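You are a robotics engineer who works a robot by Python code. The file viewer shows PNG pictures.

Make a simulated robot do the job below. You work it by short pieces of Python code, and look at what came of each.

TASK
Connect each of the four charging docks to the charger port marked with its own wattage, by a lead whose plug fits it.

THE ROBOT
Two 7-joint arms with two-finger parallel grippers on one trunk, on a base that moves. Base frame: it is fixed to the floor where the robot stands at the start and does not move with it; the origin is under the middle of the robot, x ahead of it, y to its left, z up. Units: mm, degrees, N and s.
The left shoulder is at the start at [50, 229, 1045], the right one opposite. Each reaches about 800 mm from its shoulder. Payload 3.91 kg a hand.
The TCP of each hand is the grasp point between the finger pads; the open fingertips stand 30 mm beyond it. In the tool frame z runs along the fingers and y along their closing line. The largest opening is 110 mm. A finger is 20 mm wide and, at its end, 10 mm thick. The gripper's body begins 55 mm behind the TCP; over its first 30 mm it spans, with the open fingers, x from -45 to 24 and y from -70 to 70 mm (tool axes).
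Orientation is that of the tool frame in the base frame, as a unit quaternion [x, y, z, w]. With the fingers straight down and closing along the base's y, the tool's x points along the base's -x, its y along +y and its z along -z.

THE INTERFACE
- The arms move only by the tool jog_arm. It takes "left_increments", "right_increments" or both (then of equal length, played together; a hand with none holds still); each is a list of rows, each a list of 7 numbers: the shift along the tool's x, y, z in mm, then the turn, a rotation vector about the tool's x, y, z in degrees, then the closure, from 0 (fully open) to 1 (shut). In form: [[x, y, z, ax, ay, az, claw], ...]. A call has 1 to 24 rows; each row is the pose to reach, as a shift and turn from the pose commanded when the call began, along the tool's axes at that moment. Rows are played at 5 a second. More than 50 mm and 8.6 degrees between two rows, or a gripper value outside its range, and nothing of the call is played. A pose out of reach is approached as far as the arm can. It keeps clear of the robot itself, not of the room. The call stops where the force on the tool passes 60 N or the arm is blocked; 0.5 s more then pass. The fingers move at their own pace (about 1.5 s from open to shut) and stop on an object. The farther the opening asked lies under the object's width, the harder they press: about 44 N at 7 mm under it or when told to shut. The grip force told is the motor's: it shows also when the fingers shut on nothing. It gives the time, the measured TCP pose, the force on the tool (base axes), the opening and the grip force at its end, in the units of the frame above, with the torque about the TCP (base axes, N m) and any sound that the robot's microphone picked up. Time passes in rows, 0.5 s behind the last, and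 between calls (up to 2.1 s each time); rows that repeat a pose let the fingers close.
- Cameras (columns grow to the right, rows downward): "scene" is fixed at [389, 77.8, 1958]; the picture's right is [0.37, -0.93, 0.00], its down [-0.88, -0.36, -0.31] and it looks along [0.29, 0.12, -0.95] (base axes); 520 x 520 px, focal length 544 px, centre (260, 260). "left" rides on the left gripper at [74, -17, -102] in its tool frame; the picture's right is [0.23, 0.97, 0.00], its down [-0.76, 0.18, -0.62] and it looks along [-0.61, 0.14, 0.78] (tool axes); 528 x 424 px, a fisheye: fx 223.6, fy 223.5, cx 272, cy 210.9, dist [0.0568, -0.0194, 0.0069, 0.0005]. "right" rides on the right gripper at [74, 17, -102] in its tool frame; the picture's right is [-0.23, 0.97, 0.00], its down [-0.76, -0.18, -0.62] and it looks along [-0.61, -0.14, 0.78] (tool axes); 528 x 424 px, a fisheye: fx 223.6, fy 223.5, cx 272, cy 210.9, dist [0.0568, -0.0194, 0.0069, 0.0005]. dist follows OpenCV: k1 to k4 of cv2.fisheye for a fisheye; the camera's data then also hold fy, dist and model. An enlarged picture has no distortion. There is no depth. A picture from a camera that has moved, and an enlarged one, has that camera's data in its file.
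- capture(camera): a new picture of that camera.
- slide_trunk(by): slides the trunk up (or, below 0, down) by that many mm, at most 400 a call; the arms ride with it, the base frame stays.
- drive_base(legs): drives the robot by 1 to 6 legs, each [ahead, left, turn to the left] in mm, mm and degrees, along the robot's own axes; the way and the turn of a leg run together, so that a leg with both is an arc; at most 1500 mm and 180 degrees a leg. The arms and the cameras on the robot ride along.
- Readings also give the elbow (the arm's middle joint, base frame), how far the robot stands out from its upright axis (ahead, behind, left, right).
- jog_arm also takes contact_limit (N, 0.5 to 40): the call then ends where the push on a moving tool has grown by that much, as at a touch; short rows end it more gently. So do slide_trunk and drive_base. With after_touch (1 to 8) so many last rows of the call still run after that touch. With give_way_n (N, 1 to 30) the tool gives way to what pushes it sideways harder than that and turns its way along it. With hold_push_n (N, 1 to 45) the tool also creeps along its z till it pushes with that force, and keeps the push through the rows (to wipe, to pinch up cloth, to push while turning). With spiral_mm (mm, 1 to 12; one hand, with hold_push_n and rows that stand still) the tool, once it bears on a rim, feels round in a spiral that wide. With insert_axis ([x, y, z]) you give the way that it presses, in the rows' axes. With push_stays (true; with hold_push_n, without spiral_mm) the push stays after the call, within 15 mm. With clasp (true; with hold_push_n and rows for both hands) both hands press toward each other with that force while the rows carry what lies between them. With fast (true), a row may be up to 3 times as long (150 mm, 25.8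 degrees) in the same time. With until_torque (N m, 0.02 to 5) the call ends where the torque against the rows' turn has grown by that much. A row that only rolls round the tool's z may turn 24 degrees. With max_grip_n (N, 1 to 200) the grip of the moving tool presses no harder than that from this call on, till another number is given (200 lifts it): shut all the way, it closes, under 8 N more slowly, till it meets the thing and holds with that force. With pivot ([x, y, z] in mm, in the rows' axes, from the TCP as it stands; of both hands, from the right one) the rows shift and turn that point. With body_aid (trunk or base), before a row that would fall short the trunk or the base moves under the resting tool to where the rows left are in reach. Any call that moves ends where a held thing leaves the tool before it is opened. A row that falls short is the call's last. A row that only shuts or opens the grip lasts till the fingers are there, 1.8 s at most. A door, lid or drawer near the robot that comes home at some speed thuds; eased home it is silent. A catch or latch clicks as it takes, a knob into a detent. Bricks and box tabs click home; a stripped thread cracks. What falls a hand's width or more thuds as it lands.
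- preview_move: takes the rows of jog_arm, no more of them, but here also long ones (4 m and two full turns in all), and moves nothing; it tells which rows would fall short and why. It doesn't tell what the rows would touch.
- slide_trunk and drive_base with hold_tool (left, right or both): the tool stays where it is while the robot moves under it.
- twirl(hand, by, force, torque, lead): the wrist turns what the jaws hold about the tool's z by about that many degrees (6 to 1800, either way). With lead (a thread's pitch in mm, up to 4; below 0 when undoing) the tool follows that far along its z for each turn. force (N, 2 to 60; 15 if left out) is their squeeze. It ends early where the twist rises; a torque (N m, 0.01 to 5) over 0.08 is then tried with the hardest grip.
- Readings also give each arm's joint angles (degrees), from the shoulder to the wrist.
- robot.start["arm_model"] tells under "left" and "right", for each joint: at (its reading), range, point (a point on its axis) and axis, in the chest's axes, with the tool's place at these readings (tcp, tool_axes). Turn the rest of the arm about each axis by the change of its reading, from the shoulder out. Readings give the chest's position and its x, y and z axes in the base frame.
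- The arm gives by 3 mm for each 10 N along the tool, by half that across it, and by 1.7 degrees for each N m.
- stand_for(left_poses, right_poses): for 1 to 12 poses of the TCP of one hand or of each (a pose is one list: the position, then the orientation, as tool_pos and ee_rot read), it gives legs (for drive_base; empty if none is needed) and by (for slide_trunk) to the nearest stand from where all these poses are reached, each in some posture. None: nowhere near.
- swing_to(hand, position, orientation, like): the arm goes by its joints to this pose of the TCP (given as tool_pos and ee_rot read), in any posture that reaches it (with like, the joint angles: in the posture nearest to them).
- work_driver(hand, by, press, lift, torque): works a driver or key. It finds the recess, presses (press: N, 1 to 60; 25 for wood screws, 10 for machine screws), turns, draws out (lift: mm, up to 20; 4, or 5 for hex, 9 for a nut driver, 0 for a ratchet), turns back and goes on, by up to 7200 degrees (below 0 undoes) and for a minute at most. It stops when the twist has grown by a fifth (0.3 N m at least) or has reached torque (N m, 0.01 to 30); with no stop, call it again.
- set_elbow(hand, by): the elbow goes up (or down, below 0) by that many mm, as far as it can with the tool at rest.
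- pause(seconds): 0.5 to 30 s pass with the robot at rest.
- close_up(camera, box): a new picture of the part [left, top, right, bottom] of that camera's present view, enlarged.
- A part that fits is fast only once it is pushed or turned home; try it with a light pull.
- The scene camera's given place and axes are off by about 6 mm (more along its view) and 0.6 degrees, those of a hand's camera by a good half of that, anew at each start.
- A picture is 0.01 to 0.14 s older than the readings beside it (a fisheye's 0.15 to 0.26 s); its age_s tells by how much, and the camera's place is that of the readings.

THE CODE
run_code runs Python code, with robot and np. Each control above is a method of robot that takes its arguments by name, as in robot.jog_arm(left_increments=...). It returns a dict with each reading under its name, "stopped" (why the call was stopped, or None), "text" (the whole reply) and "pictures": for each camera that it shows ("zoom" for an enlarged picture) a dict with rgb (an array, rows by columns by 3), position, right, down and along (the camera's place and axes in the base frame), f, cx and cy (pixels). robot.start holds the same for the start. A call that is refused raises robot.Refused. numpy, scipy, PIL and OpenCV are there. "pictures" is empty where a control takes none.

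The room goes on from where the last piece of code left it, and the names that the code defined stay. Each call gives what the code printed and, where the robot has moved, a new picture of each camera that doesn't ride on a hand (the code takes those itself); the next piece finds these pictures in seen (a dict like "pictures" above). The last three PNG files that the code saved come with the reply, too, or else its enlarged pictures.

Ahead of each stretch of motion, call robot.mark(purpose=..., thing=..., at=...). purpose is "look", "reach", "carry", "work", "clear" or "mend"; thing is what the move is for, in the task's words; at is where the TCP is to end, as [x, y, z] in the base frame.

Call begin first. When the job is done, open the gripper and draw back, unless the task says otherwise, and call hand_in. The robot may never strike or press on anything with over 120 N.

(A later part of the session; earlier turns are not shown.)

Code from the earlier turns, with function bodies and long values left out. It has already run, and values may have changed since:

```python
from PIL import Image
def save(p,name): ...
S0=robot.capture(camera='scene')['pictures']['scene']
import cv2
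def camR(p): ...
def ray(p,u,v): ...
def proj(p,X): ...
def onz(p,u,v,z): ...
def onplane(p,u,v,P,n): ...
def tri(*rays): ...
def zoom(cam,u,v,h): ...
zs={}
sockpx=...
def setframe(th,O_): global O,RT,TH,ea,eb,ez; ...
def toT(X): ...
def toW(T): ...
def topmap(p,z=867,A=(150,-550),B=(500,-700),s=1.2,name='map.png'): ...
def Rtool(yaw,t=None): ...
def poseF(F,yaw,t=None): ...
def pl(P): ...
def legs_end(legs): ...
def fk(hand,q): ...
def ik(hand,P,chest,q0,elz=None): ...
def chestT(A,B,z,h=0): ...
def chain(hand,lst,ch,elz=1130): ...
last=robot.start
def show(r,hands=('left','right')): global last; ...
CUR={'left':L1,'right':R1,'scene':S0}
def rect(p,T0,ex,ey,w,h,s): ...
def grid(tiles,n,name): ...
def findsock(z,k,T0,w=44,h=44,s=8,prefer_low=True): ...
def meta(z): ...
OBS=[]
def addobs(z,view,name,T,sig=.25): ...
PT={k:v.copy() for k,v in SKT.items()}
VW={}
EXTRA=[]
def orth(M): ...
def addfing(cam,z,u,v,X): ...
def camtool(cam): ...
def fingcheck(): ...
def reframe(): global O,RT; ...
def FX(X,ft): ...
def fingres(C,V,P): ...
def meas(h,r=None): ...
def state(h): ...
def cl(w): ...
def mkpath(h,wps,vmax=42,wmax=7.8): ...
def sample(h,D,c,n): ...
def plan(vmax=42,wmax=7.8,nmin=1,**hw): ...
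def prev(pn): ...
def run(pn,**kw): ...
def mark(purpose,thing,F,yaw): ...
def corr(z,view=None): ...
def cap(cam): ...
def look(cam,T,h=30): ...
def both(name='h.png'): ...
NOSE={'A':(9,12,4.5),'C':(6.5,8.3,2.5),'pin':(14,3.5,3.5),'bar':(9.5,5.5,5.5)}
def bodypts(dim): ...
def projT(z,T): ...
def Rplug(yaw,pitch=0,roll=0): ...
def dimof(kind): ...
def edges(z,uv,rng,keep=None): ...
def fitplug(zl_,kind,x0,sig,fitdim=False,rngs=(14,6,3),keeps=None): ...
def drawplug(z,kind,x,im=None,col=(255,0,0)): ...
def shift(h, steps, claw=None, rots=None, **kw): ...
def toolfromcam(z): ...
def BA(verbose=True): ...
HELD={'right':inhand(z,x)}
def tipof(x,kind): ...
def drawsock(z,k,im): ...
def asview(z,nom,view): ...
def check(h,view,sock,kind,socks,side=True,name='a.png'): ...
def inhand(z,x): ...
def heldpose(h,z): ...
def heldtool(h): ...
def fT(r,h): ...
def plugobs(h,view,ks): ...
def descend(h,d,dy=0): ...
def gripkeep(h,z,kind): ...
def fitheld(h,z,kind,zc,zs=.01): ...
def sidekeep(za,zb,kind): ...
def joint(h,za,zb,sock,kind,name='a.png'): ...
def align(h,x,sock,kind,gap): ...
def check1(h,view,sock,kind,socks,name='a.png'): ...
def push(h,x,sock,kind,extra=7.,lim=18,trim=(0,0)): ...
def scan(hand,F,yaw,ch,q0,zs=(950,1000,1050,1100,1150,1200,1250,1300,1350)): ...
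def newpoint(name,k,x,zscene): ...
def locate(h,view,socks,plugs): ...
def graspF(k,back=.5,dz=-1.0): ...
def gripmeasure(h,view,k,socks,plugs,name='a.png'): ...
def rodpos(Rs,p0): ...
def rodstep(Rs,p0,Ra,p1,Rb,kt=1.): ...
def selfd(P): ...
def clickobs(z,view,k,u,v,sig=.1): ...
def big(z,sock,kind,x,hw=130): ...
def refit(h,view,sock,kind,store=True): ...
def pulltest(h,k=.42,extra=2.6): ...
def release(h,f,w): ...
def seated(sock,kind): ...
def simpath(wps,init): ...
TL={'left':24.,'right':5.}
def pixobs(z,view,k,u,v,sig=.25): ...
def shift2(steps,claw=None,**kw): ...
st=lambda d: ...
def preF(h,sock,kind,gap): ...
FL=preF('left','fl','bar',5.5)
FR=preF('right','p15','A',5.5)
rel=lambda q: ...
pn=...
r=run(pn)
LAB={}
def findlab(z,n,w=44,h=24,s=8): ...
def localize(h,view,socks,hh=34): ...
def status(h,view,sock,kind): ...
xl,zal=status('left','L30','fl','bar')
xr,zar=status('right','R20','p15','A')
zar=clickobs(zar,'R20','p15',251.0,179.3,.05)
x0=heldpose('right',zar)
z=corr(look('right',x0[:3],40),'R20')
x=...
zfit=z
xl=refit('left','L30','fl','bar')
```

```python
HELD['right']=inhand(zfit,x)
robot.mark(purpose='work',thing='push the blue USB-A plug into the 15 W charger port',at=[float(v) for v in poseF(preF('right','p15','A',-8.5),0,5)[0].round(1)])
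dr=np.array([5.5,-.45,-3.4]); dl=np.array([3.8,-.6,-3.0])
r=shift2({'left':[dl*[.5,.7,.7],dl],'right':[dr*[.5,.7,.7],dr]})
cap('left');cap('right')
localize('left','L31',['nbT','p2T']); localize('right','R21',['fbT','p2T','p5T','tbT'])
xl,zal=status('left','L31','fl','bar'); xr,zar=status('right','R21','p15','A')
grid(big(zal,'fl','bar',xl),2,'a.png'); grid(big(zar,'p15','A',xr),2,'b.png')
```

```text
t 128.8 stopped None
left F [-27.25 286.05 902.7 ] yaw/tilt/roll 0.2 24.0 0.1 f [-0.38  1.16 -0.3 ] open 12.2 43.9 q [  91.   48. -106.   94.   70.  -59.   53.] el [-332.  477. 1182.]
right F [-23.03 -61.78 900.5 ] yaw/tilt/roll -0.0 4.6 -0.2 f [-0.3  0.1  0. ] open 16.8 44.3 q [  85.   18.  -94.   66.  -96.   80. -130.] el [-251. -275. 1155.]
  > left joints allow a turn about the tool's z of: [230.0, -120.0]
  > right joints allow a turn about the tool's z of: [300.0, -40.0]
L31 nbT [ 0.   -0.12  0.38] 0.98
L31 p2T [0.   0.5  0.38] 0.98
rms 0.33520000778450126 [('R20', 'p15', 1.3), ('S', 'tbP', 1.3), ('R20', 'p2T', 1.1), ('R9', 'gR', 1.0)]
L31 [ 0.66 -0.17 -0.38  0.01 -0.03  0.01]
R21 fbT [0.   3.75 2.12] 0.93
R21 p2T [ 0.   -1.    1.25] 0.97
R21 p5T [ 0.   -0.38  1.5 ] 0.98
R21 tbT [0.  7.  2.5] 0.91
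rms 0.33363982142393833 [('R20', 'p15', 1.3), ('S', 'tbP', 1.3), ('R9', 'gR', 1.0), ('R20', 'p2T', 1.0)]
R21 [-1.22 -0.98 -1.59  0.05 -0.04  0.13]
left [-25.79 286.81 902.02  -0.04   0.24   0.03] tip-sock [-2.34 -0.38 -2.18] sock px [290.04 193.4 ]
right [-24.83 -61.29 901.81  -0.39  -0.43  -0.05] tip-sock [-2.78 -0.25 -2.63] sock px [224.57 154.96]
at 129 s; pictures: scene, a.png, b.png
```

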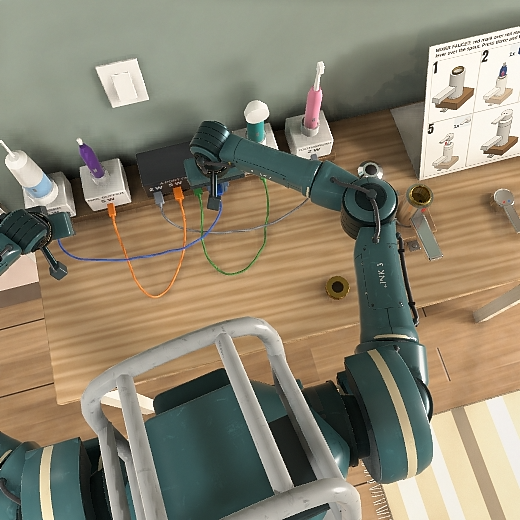

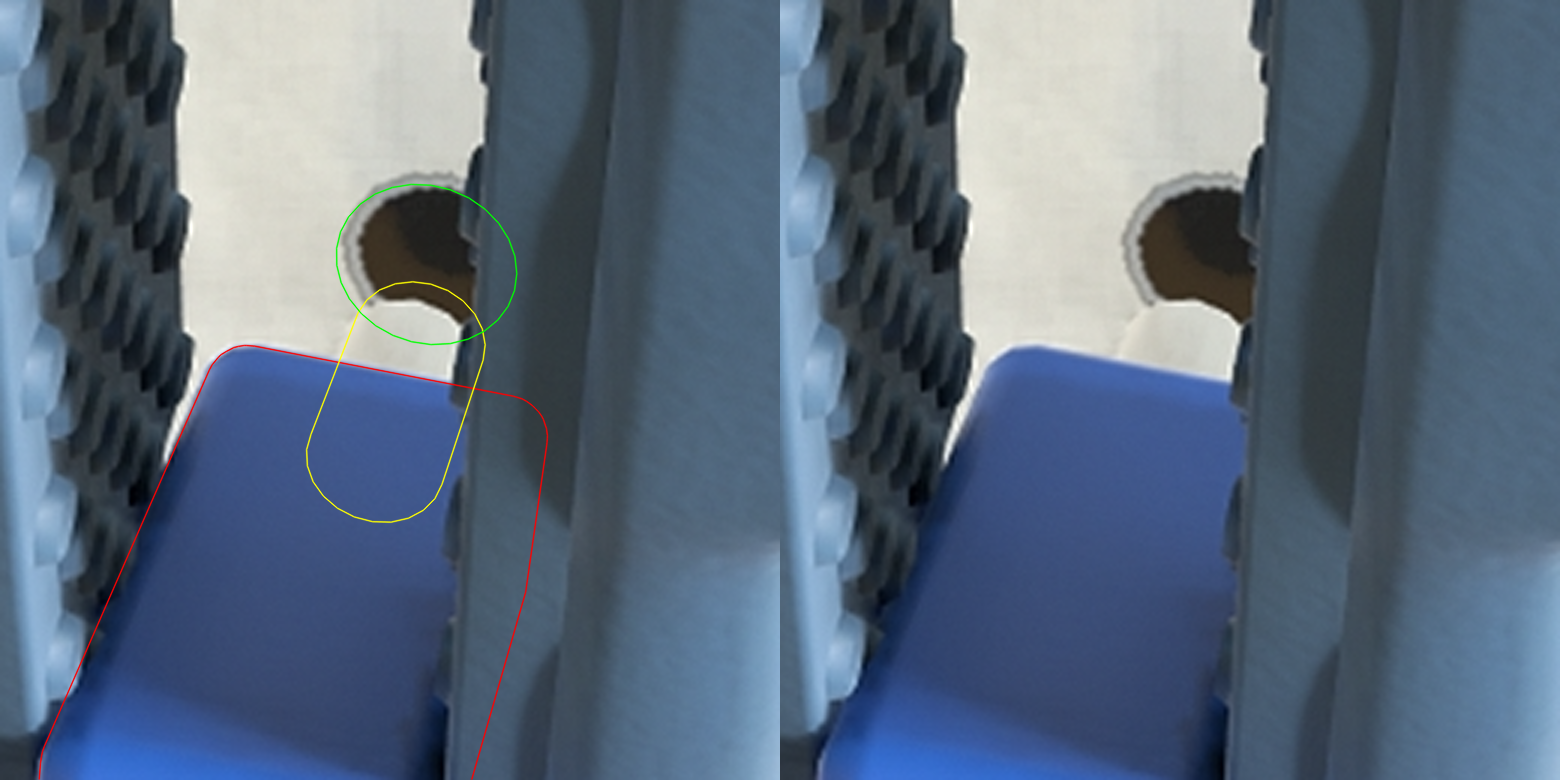

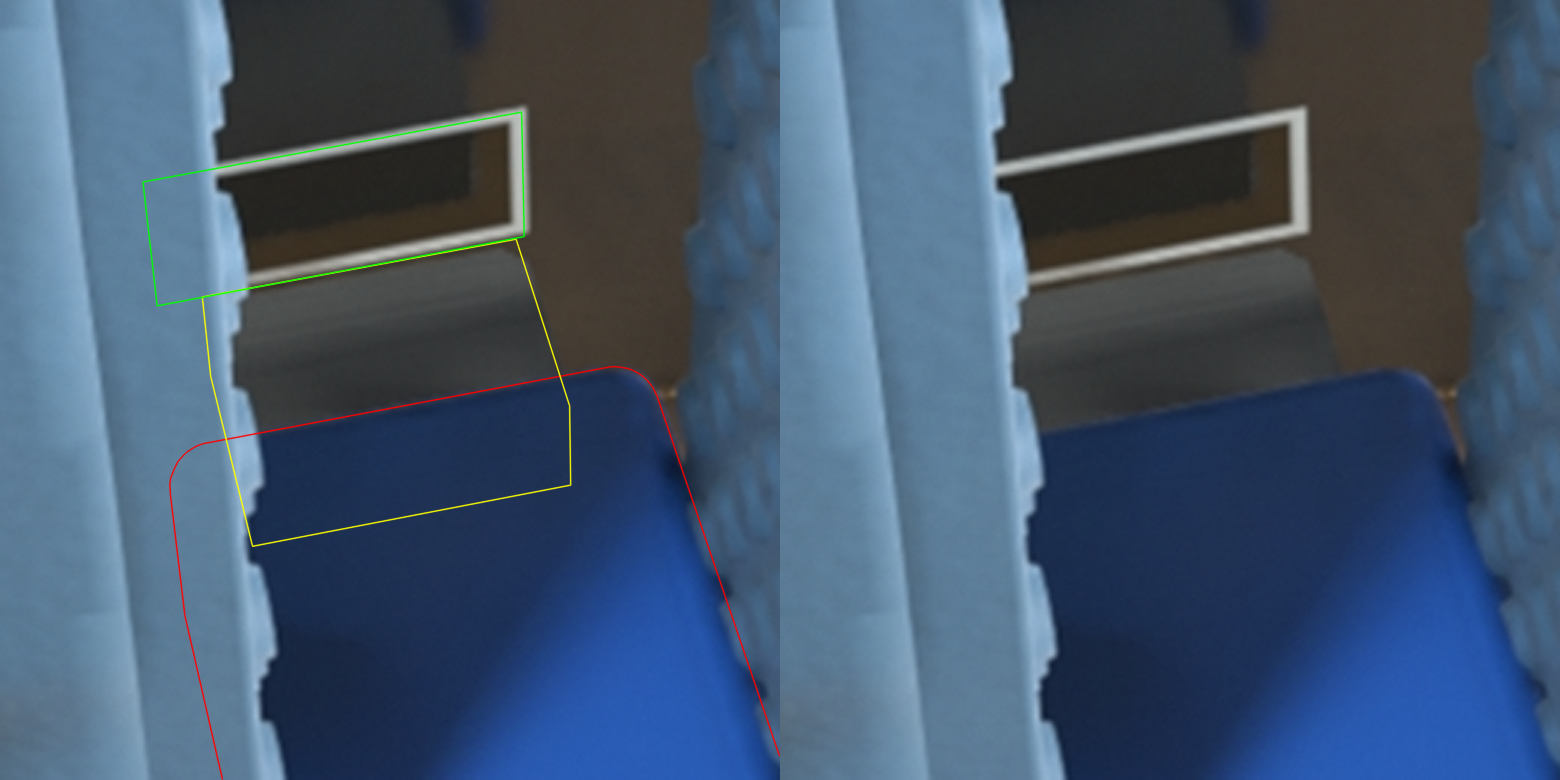

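```python
print(last['chest position'],last['trunk travel left (down, up)'])
dr=np.array([1.0,.2,2.7]); dl=np.array([.7,.1,2.5])
r=shift2({'left':[dl*.6,dl],'right':[dr*.6,dr]})
print(last['chest position'],last['trunk travel left (down, up)'])
cap('left');cap('right')
localize('left','L32',['nbT','p2T']); localize('right','R22',['fbT','p2T','p5T'])
xl,zal=status('left','L32','fl','bar'); xr,zar=status('right','R22','p15','A')
grid(big(zal,'fl','bar',xl),2,'a.png'); grid(big(zar,'p15','A',xr),2,'b.png')
```

```text
[319.2, 75.4, 1185.5] [-405.0, 98.0]
t 129.4 stopped None
left F [-25.63 286.71 905.  ] yaw/tilt/roll 0.2 24.0 0.1 f [-0.12 -0.66 -0.4 ] open 12.2 44.3 q [  91.   48. -106.   94.   70.  -59.   53.] el [-335.  476. 1185.]
right F [-22.49 -61.87 902.2 ] yaw/tilt/roll -0.1 4.7 -0.1 f [-0.48  0.86 -0.6 ] open 16.8 43.7 q [  85.   18.  -94.   66.  -96.   80. -130.] el [-250. -272. 1157.]
  > left joints allow a turn about the tool's z of: [230.0, -120.0]
  > right joints allow a turn about the tool's z of: [300.0, -40.0]
[319.0, 75.2, 1185.5] [-405.0, 98.0]
L32 nbT [0.   0.38 0.25] 0.98
L32 p2T [0.   0.75 0.38] 0.98
rms 0.3327658166653635 [('R20', 'p15', 1.4), ('S', 'tbP', 1.3), ('R20', 'p2T', 1.0), ('R9', 'gR', 1.0)]
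L32 [-0.01 -0.15 -0.25  0.   -0.02  0.04]
R22 fbT [0.   2.12 1.88] 0.96
R22 p2T [ 0.   -1.25  1.75] 0.98
R22 p5T [ 0.   -0.75  1.88] 0.98
rms 0.3321126916143929 [('R20', 'p15', 1.4), ('S', 'tbP', 1.3), ('R9', 'gR', 1.0), ('R20', 'p5T', 1.0)]
R22 [-0.48 -1.11 -0.78  0.03 -0.04  0.01]
left [-24.43 287.73 903.71   0.02   0.28   0.07] tip-sock [-1.04  0.53 -0.33] sock px [287.1 192.3]
right [-22.17 -61.11 903.63  -0.29  -0.48  -0.05] tip-sock [-0.18 -0.04 -0.67] sock px [232.08 149.69]
at 130 s; pictures: scene, a.png, b.png
```

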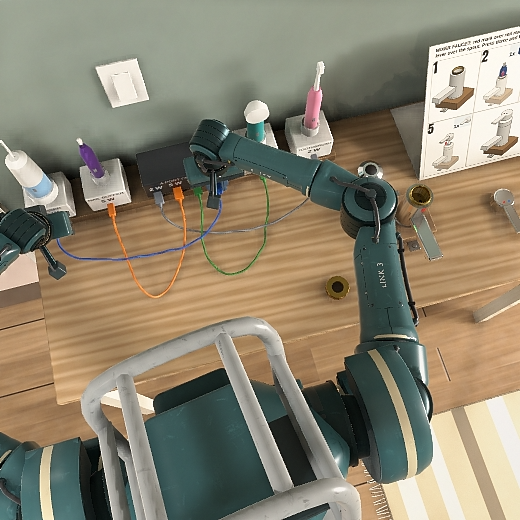

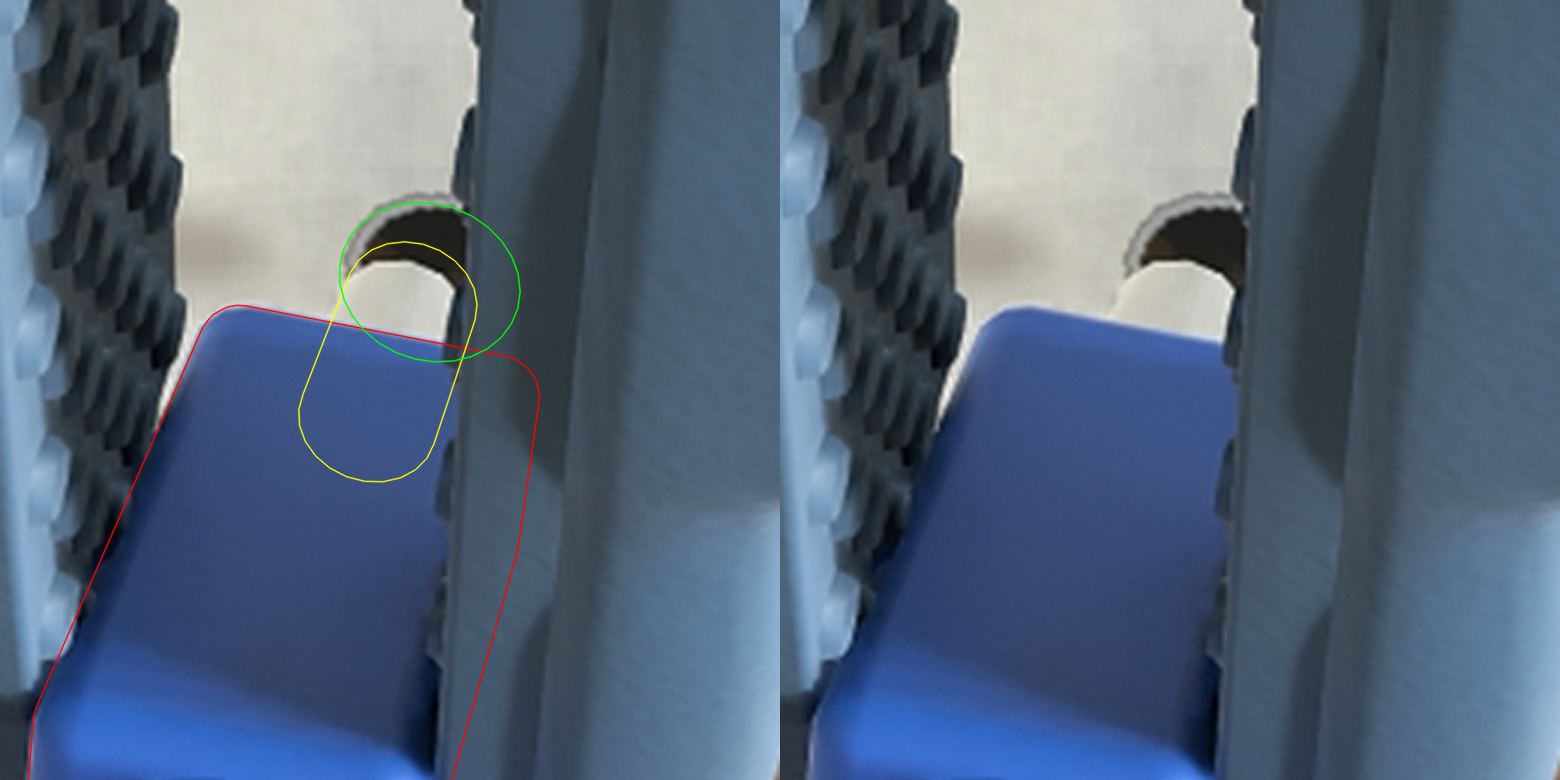

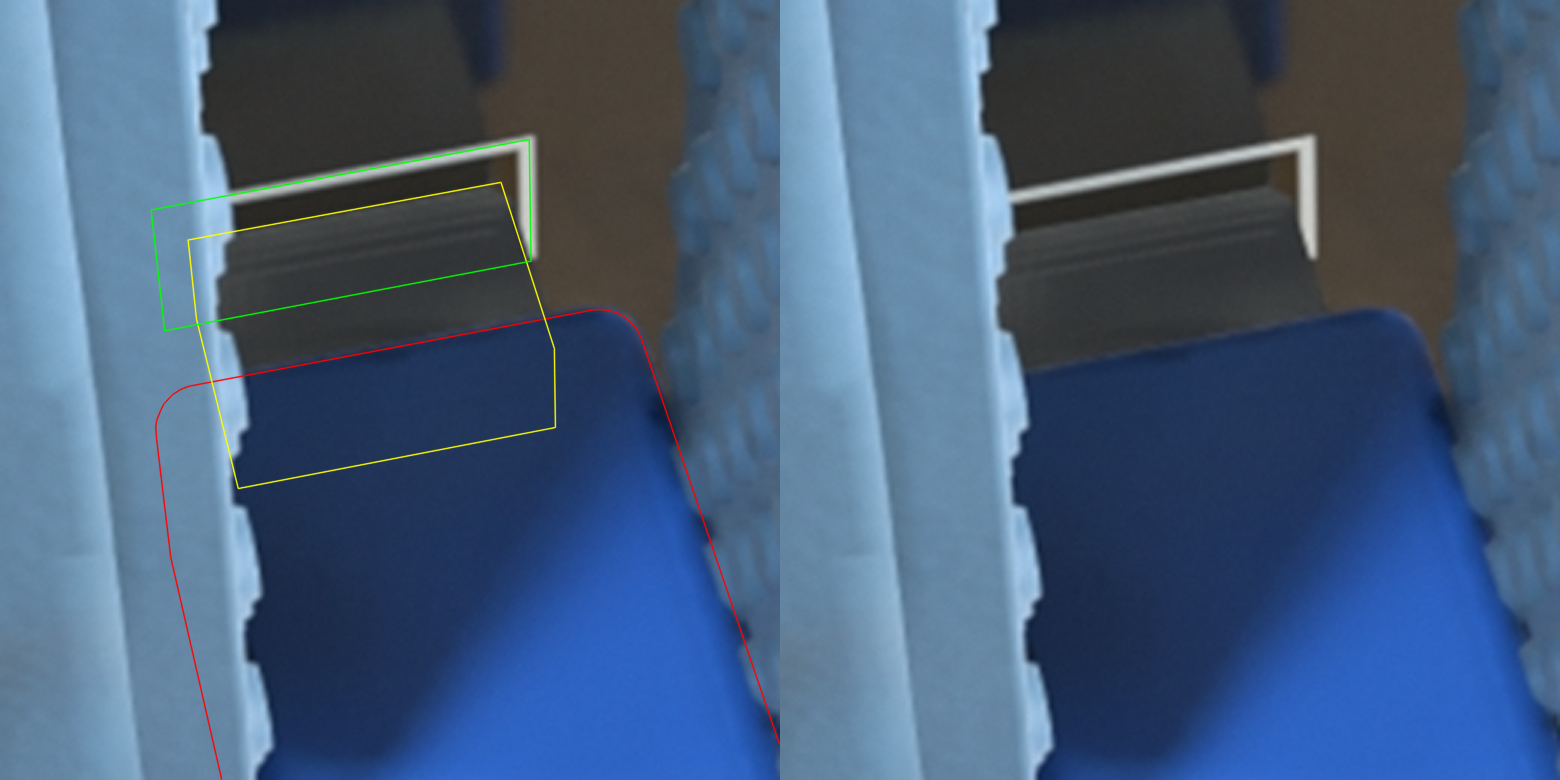

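```python
r=push('right',xr,'p15','A',extra=7.5,lim=20,trim=(-.1,.15))
cap('left');cap('right')
localize('left','L33',['nbT','p2T']); localize('right','R23',['fbT','p2T','p5T'])
xl,zal=status('left','L33','fl','bar'); xr,zar=status('right','R23','p15','A')
grid(big(zal,'fl','bar',xl),2,'a.png'); grid(big(zar,'p15','A',xr,200),2,'b.png')
```

```text
t 132.7 stopped None
right F [-13.07 -60.22 902.85] yaw/tilt/roll 0.1 3.4 -0.4 f [-16.22  -2.95  -0.7 ] open 16.8 44.0 q [  85.   15.  -93.   60.  -95.   81. -134.] el [-247. -259. 1154.]
  > right joints allow a turn about the tool's z of: [310.0, -30.0]
  > heard: snap
L33 nbT [0.   0.12 0.  ] 0.99
L33 p2T [0.   0.12 0.25] 0.98
rms 0.3323967969665725 [('R20', 'p15', 1.4), ('S', 'tbP', 1.3), ('R9', 'gR', 1.0), ('R20', 'p5T', 1.0)]
L33 [-0.24  0.04  0.1  -0.01  0.    0.07]
R23 fbT [0.   0.12 0.25] 0.98
R23 p2T [ 0.   -1.62  0.5 ] 0.99
R23 p5T [ 0.   -1.12  0.38] 0.98
rms 0.33190606794932254 [('R20', 'p15', 1.4), ('S', 'tbP', 1.3), ('R20', 'p2T', 1.0), ('R9', 'gR', 1.0)]
R23 [ 0.33 -0.26 -0.82  0.01  0.05 -0.03]
left [-25.46 287.02 904.78  -0.     0.3    0.07] tip-sock [-2.11 -0.19  0.84] sock px [281.94 194.87]
right [-13.05 -61.06 903.97  -0.15  -1.78  -0.3 ] tip-sock [ 8.91  0.08 -0.75] sock px [237.25 151.08]
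at 133 s; pictures: scene, a.png, b.png
```

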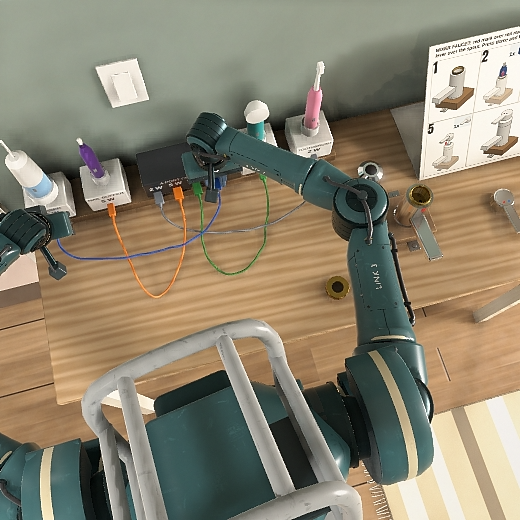

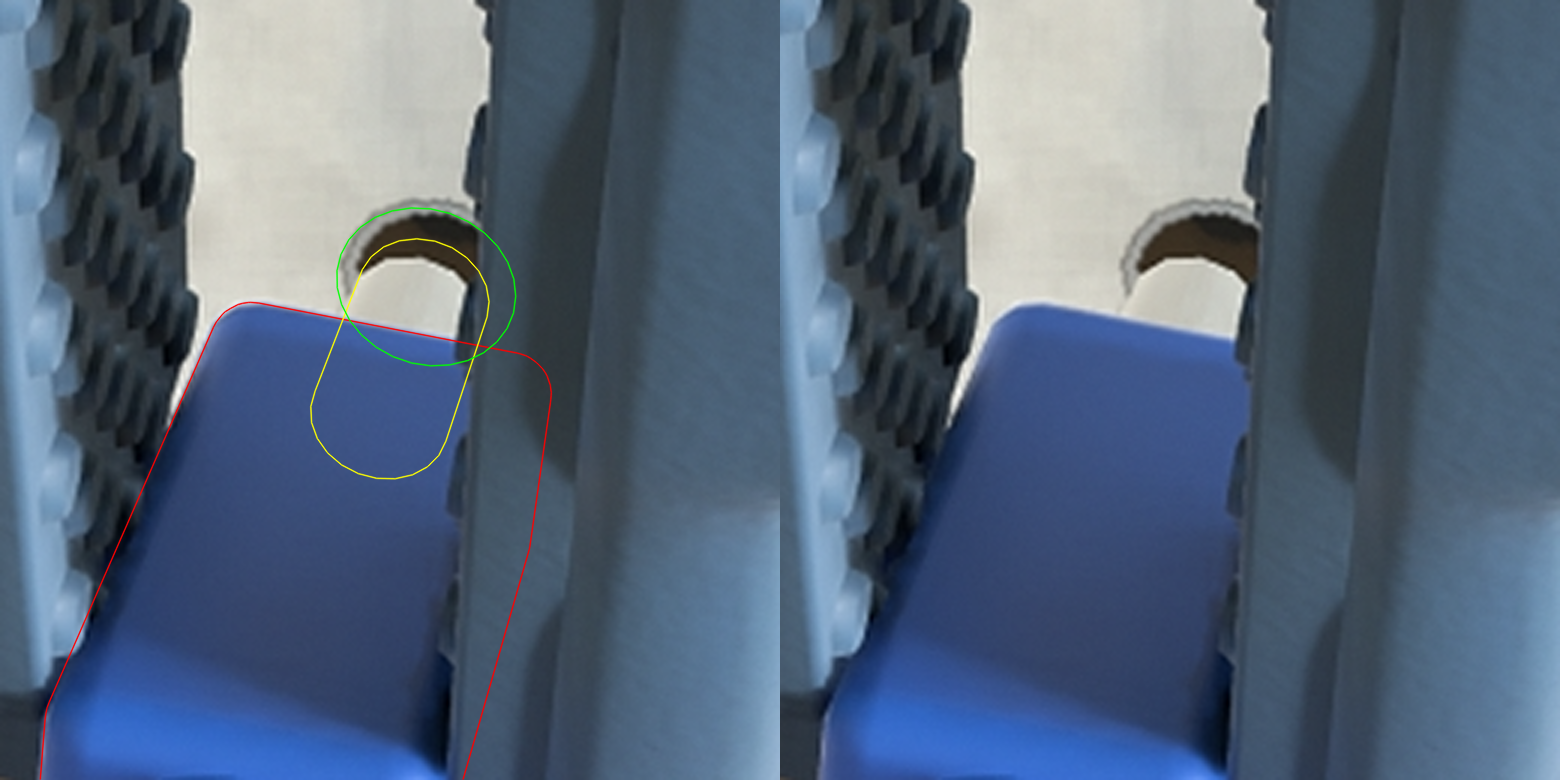

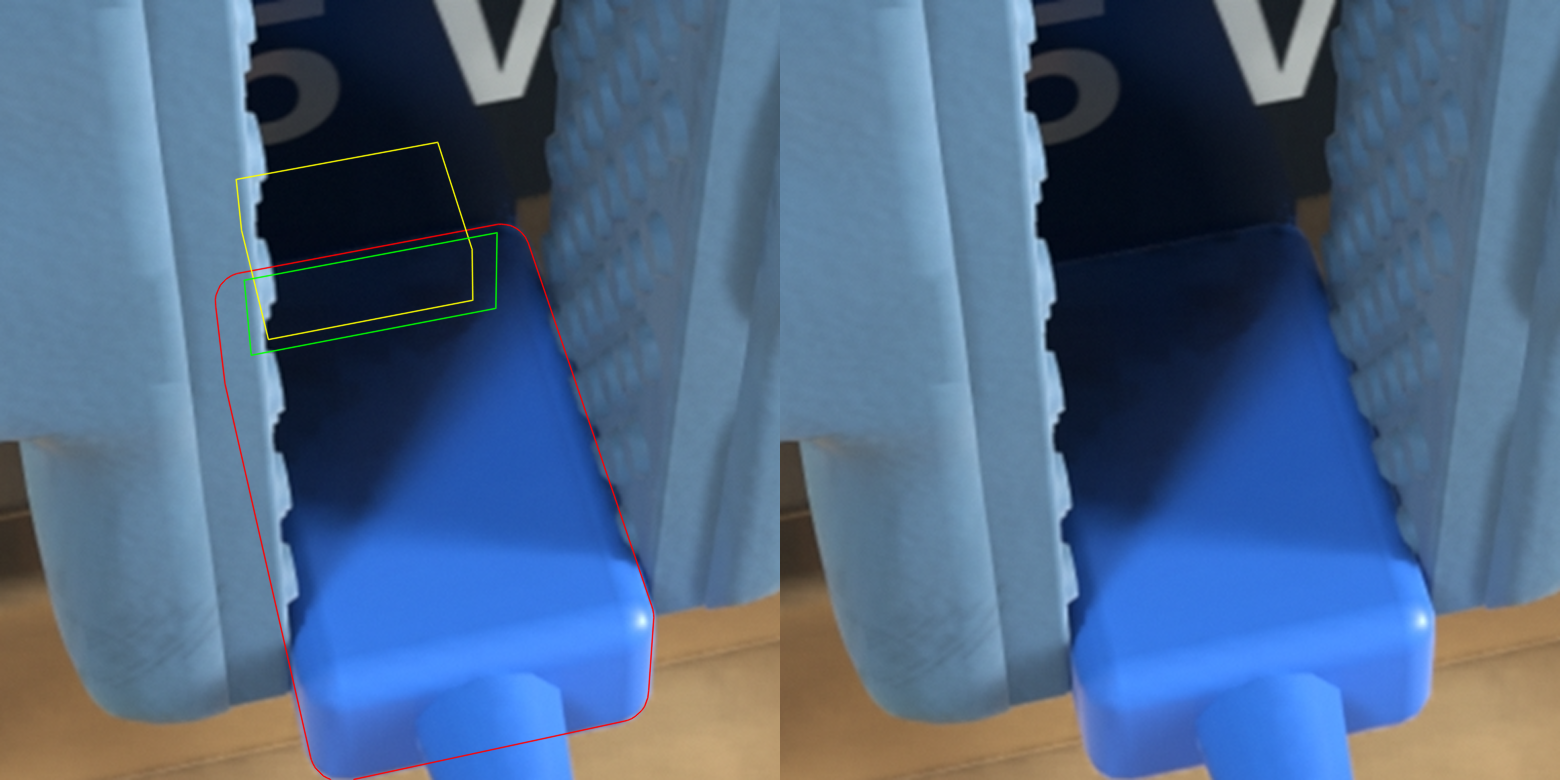

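```python
mark('work','push the blue barrel plug into the flosser dock',preF('left','fl','bar',-9.5),0)
r=push('left',xl,'fl','bar',extra=7.,lim=20,trim=(-.2,.45))
show(r,['right'])
cap('left');cap('right')
localize('left','L34',['nbT','p2T'])
xl,zal=status('left','L34','fl','bar')
grid(big(zal,'fl','bar',xl,200),2,'a.png')
```

```text
t 136.0 stopped None
left F [-15.14 286.22 904.81] yaw/tilt/roll 0.1 23.1 0.0 f [-11.28  -0.54  -0.4 ] open 12.2 44.5 q [  90.   46. -105.   89.   73.  -59.   50.] el [-329.  470. 1181.]
  > left joints allow a turn about the tool's z of: [220.0, -130.0]
  > heard: snap
t 136.0 stopped None
right F [-12.99 -60.18 902.76] yaw/tilt/roll 0.1 3.5 -0.3 f [-14.84  -1.11  -2.1 ] open 16.8 44.7 q [  85.   15.  -93.   60.  -95.   81. -134.] el [-247. -259. 1154.]
  > left joints allow a turn about the tool's z of: [220.0, -130.0]
  > heard: snap
L34 nbT [0.   0.38 1.12] 0.99
L34 p2T [0.   0.62 1.  ] 0.99
rms 0.3306555273027778 [('R20', 'p15', 1.4), ('S', 'tbP', 1.3), ('R9', 'gR', 1.0), ('R20', 'p2T', 1.0)]
L34 [ 0.12 -0.86  0.01  0.03  0.01 -0.02]
left [-12.58 287.1  903.91   0.01  -0.55   0.16] tip-sock [10.75 -0.1  -0.4 ] sock px [290.22 176.15]
at 136 s; pictures: scene, a.png
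```

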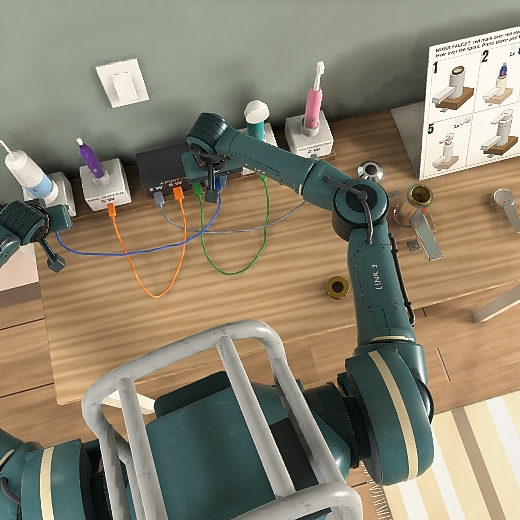

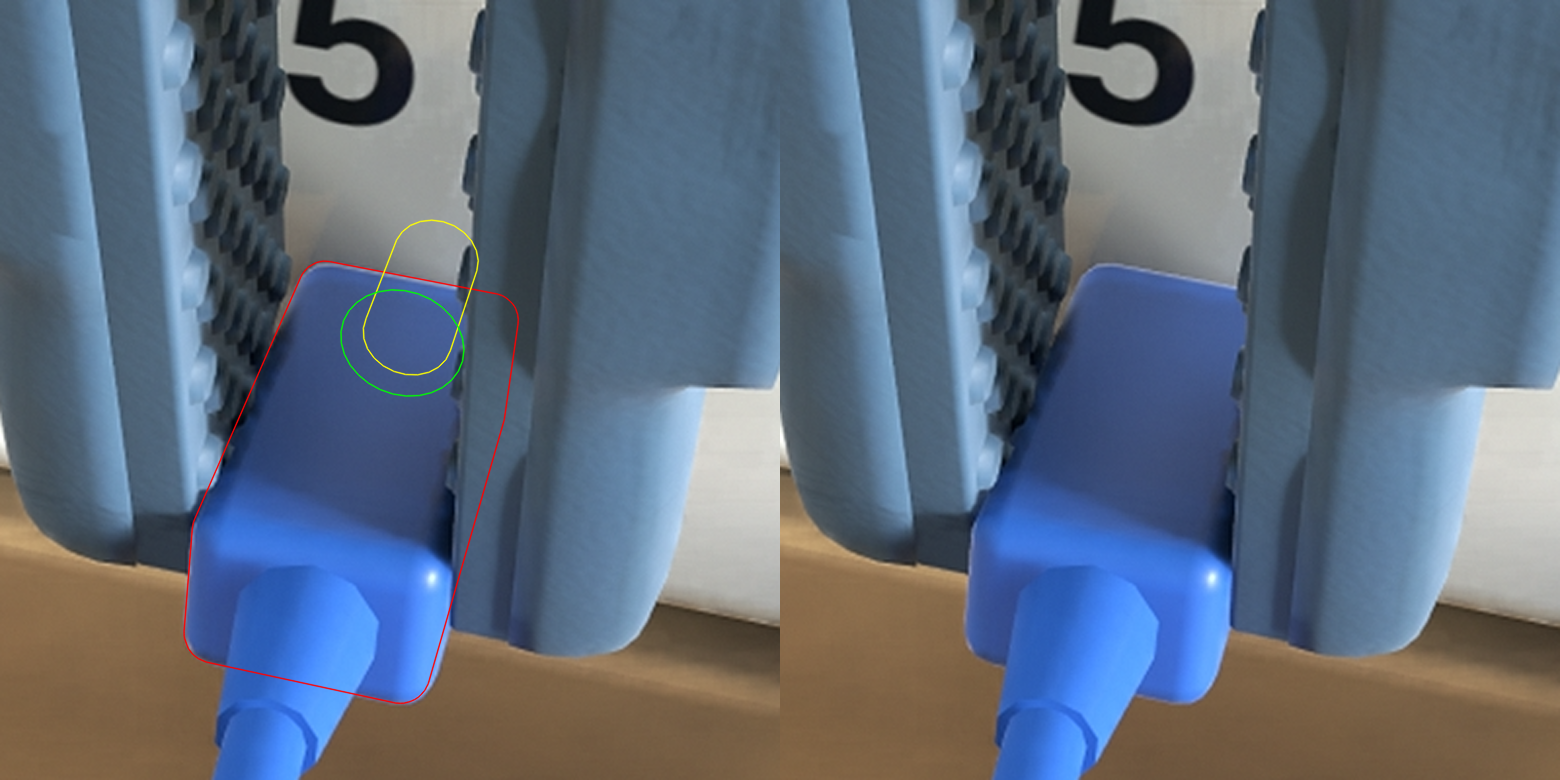

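```python
st=lambda b:[[-b*.5,0,0]]+[[-b,0,0]]*3
r=shift2({'left':st(8.6),'right':st(9.4)})
fl_,fr_=fT(r,'left'),fT(r,'right'); print(fl_,fr_)
if min(fl_[0],fr_[0])<1.5:
    r=shift2({h:[[-float(np.clip((3-f[0])*.45,0,2)),0,0]]*3 for h,f in(('left',fl_),('right',fr_))})
    fl_,fr_=fT(r,'left'),fT(r,'right'); print(fl_,fr_)
cap('left');cap('right')
localize('left','L35',['nbT','p2T']); localize('right','R24',['fbT','p2T','p5T'])
xl,zal=status('left','L35','fl','bar'); xr,zar=status('right','R24','p15','A')
grid([zal['rgb'][::-1,::-1],zar['rgb'][::-1,::-1]],2,'a.png')
```

```text
t 136.9 stopped None
left F [-14.26 286.62 904.23] yaw/tilt/roll -0.0 24.2 0.2 f [ 2.04  1.22 -0.2 ] open 12.2 43.9 q [  90.   47. -105.   91.   71.  -59.   51.] el [-328.  470. 1182.]
right F [-13.09 -60.17 902.4 ] yaw/tilt/roll -0.0 4.7 -0.1 f [ 0.92  0.56 -3.3 ] open 16.8 44.1 q [  85.   16.  -94.   63.  -96.   80. -132.] el [-246. -266. 1157.]
  > left_mean force: [-0.04, 1.42, 0.5]
  > right_mean force: [0.88, 0.82, -2.73]
  > left joints allow a turn about the tool's z of: [220.0, -120.0]
  > right joints allow a turn about the tool's z of: [300.0, -40.0]
[0.82 1.16 0.5 ] [ 1.2   0.13 -2.73]
t 137.6 stopped None
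left F [-14.29 286.67 904.15] yaw/tilt/roll 0.1 24.3 0.2 f [3.24 1.32 0.  ] open 12.2 43.7 q [  90.   47. -105.   91.   71.  -58.   51.] el [-330.  468. 1184.]
right F [-12.91 -61.03 902.7 ] yaw/tilt/roll -0.1 4.8 -0.1 f [ 4.64  0.02 -3.2 ] open 16.8 44.2 q [  85.   16.  -94.   63.  -96.   80. -132.] el [-249. -269. 1153.]
  > left_mean force: [2.13, 3.26, -0.01]
  > right_mean force: [3.77, 2.97, -2.71]
  > left joints allow a turn about the tool's z of: [220.0, -120.0]
  > right joints allow a turn about the tool's z of: [300.0, -40.0]
[ 3.66  1.33 -0.01] [ 4.8   0.11 -2.71]
L35 nbT [ 0.   -0.12  0.38] 0.98
L35 p2T [0.   0.12 0.62] 0.99
rms 0.3306531766892174 [('R20', 'p15', 1.4), ('S', 'tbP', 1.3), ('R20', 'p2T', 1.0), ('R9', 'gR', 1.0)]
L35 [ 0.21 -0.15  0.05 -0.    0.    0.08]
R24 fbT [0.   0.88 0.  ] 0.98
R24 p2T [ 0.   -1.5   0.38] 0.98
R24 p5T [ 0.   -1.    0.38] 0.98
rms 0.32934340932214434 [('R20', 'p15', 1.4), ('S', 'tbP', 1.3), ('R9', 'gR', 1.0), ('R20', 'p2T', 1.0)]
R24 [ 0.01 -0.13 -1.29 -0.    0.01 -0.06]
left [-12.21 286.93 903.22  -0.29   0.59   0.1 ] tip-sock [11.09 -0.39 -0.53] sock px [288.15 188.26]
right [-13.01 -61.02 903.48  -0.38  -0.35  -0.06] tip-sock [ 8.93  0.04 -0.61] sock px [237.2  150.68]
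at 138 s; pictures: scene, a.png
```

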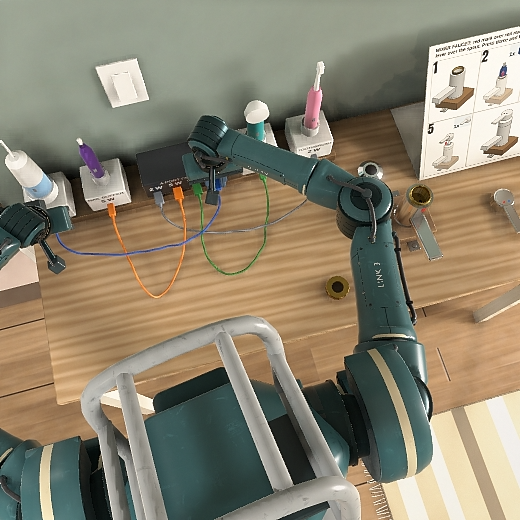

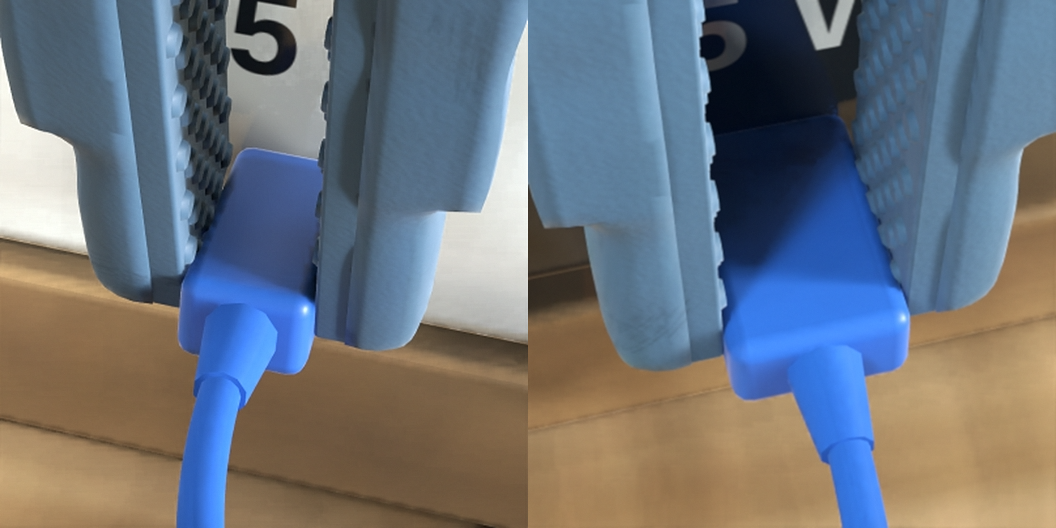

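```python
mark('clear','blue lead',(-215,250,1030),0)
r=shift2({'left':[[1.5,0,0]]*2,'right':[[1.9,0,-.3]]*2},claw={'left':[1,cl(32)],'right':[1,cl(26)]})
sl=state('left'); sr=state('right')
pn=plan(left=[(-32,sl[1],946,0,24,cl(32)),(-100,280,995,0,24,cl(60)),(-215,250,1030,0,22,0)],right=[(-26,sr[1],946,0,6,cl(26)),(-100,-68,995,0,14,cl(55)),(-215,-110,1030,0,22,0)],vmax=36)
if 'every row' in prev(pn)['text']:
    r=run(pn)
both(); cap('scene'); tiles=[]
for k,kind in (('fl','bar'),('nb','C'),('fb','C'),('tb','pin'),('p2','A'),('p5','A'),('p10','A'),('p15','A')):
    c=PT[k]-[13.9,0,0]; z=look('scene',c+[6,0,5],22); x=fitplug([z],kind,[*c,0,0,0],[3,3,.01,3,.01,.01],rngs=(10,6,3)); print(k,x[:3]-c,round(x[3],1)); tiles.append(cv2.resize(z['rgb'],(390,390),interpolation=cv2.INTER_AREA))
grid(tiles,4,'a.png')
grid([cv2.resize(p['rgb'][:400],None,fx=1.5,fy=1.5) for p in (S0,CUR['scene'])],2,'b.png')
```

```text
t 138.5 stopped None
left F [-14.91 286.33 903.91] yaw/tilt/roll -0.0 24.1 0.3 f [-0.16  0.12  0.1 ] open 32.1 0.1 q [  90.   47. -105.   91.   71.  -59.   51.] el [-332.  468. 1182.]
right F [-13.05 -61.95 903.9 ] yaw/tilt/roll -0.1 4.7 -0.1 f [ 1.08 -0.56 -0.6 ] open 25.9 0.0 q [  85.   16.  -94.   63.  -96.   80. -132.] el [-249. -269. 1157.]
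  > left joints allow a turn about the tool's z of: [220.0, -120.0]
  > right joints allow a turn about the tool's z of: [300.0, -40.0]
[10, 10] every row is in reach
t 141.1 stopped None
left F [-214.7   249.51 1030.71] yaw/tilt/roll -0.0 22.1 -0.3 f [ 0.82 -0.24 -0.6 ] open 109.7 0.0 q [109.  65. -99. 137.  81. -83.  73.] el [-417.  529. 1234.]
right F [-214.83 -109.03 1028.48] yaw/tilt/roll 0.1 22.0 -0.1 f [-0.32  0.24  0.6 ] open 109.7 0.0 q [  99.   46.  -88.  134. -102.   91.  -91.] el [-321. -410. 1222.]
  > left joints allow a turn about the tool's z of: [240.0, -100.0]
  > right joints allow a turn about the tool's z of: [270.0, -80.0]
fl [ 0.15 -0.04 -0.  ] 0.1
nb [0.21 0.22 0.  ] -0.3
fb [-0.22  0.26 -0.  ] -0.0
tb [0.9  0.19 0.  ] -0.1
p2 [0.19 0.21 0.  ] -0.2
p5 [ 0.01 -0.25  0.  ] -0.3
p10 [ 0.08 -0.17  0.  ] 0.1
p15 [-0.02  0.33  0.  ] -0.1
at 141 s; pictures: scene, h.png, a.png, b.png
```

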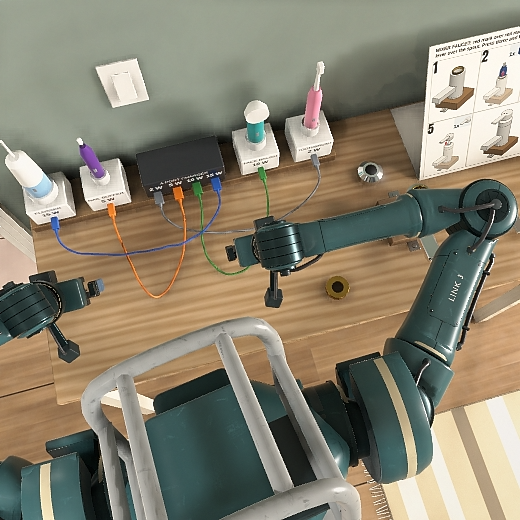

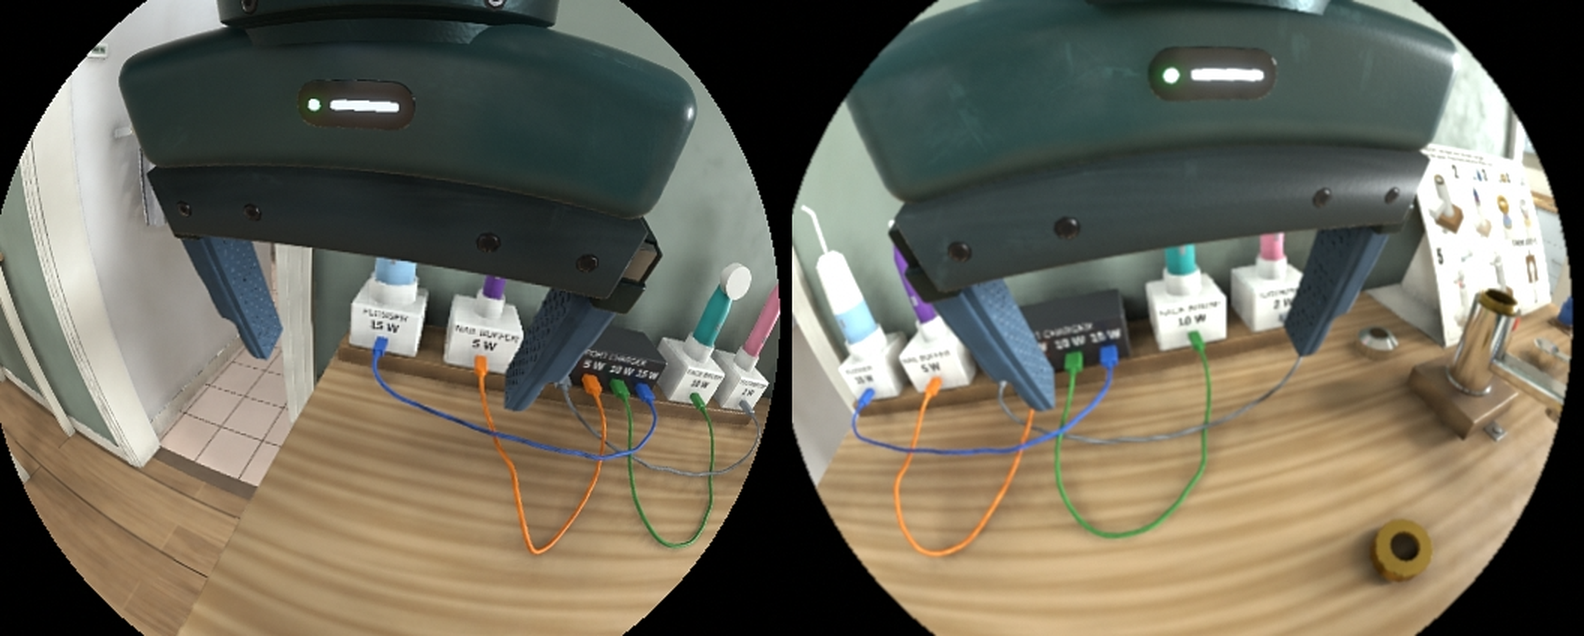

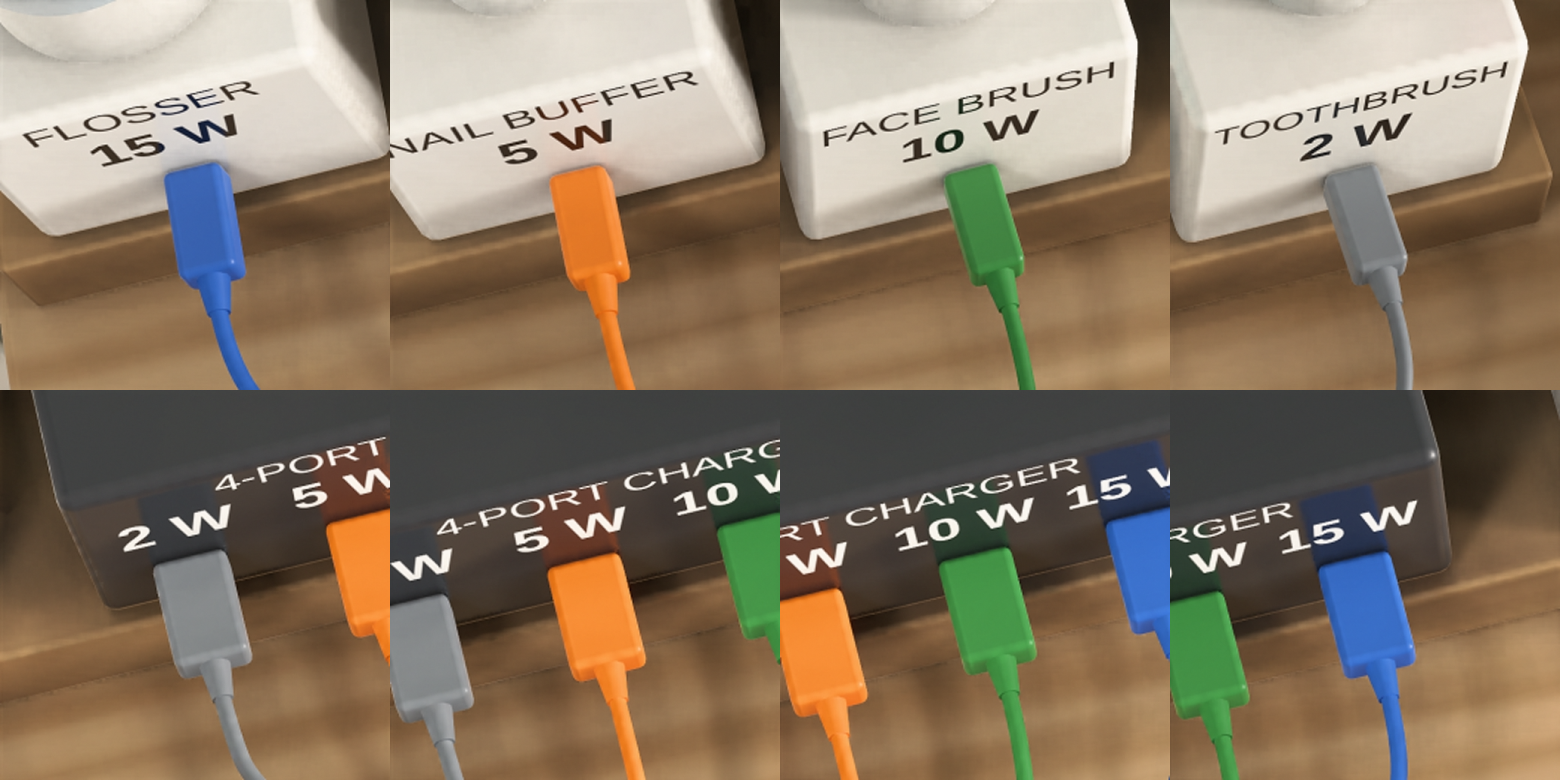

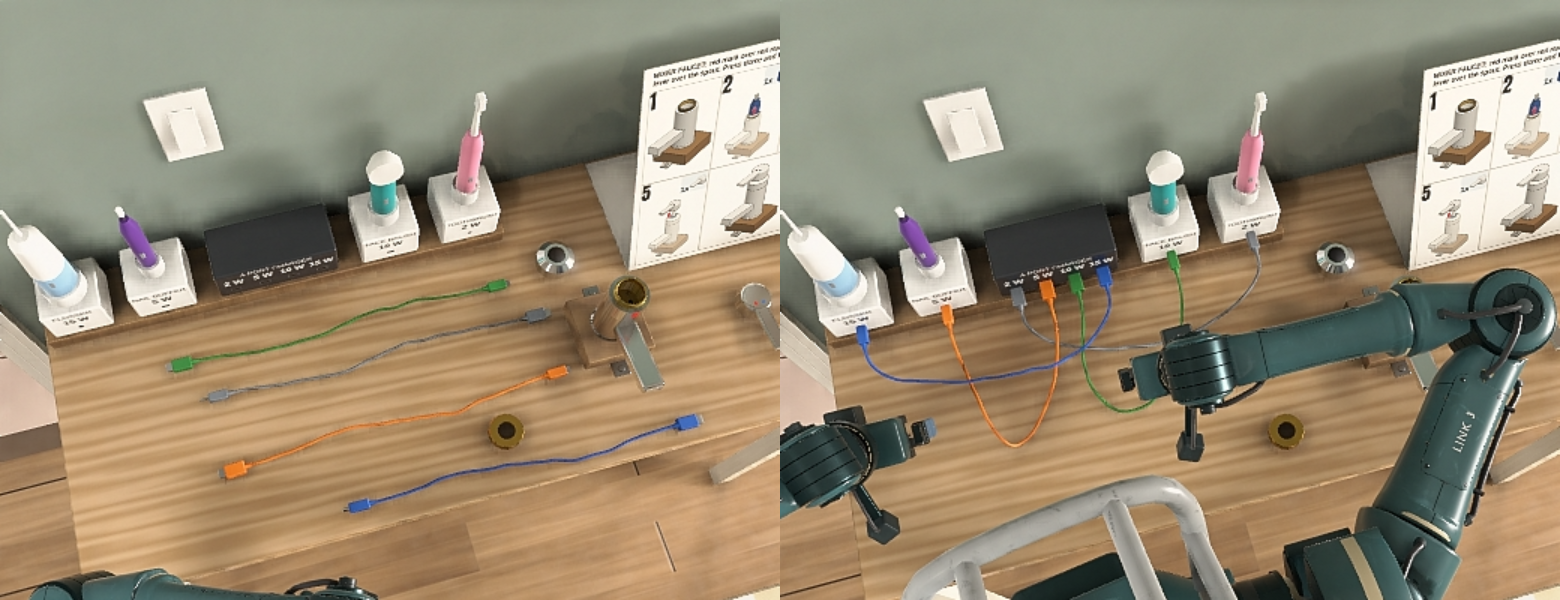

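Request:
hand_in()

```text
Handed in.
```

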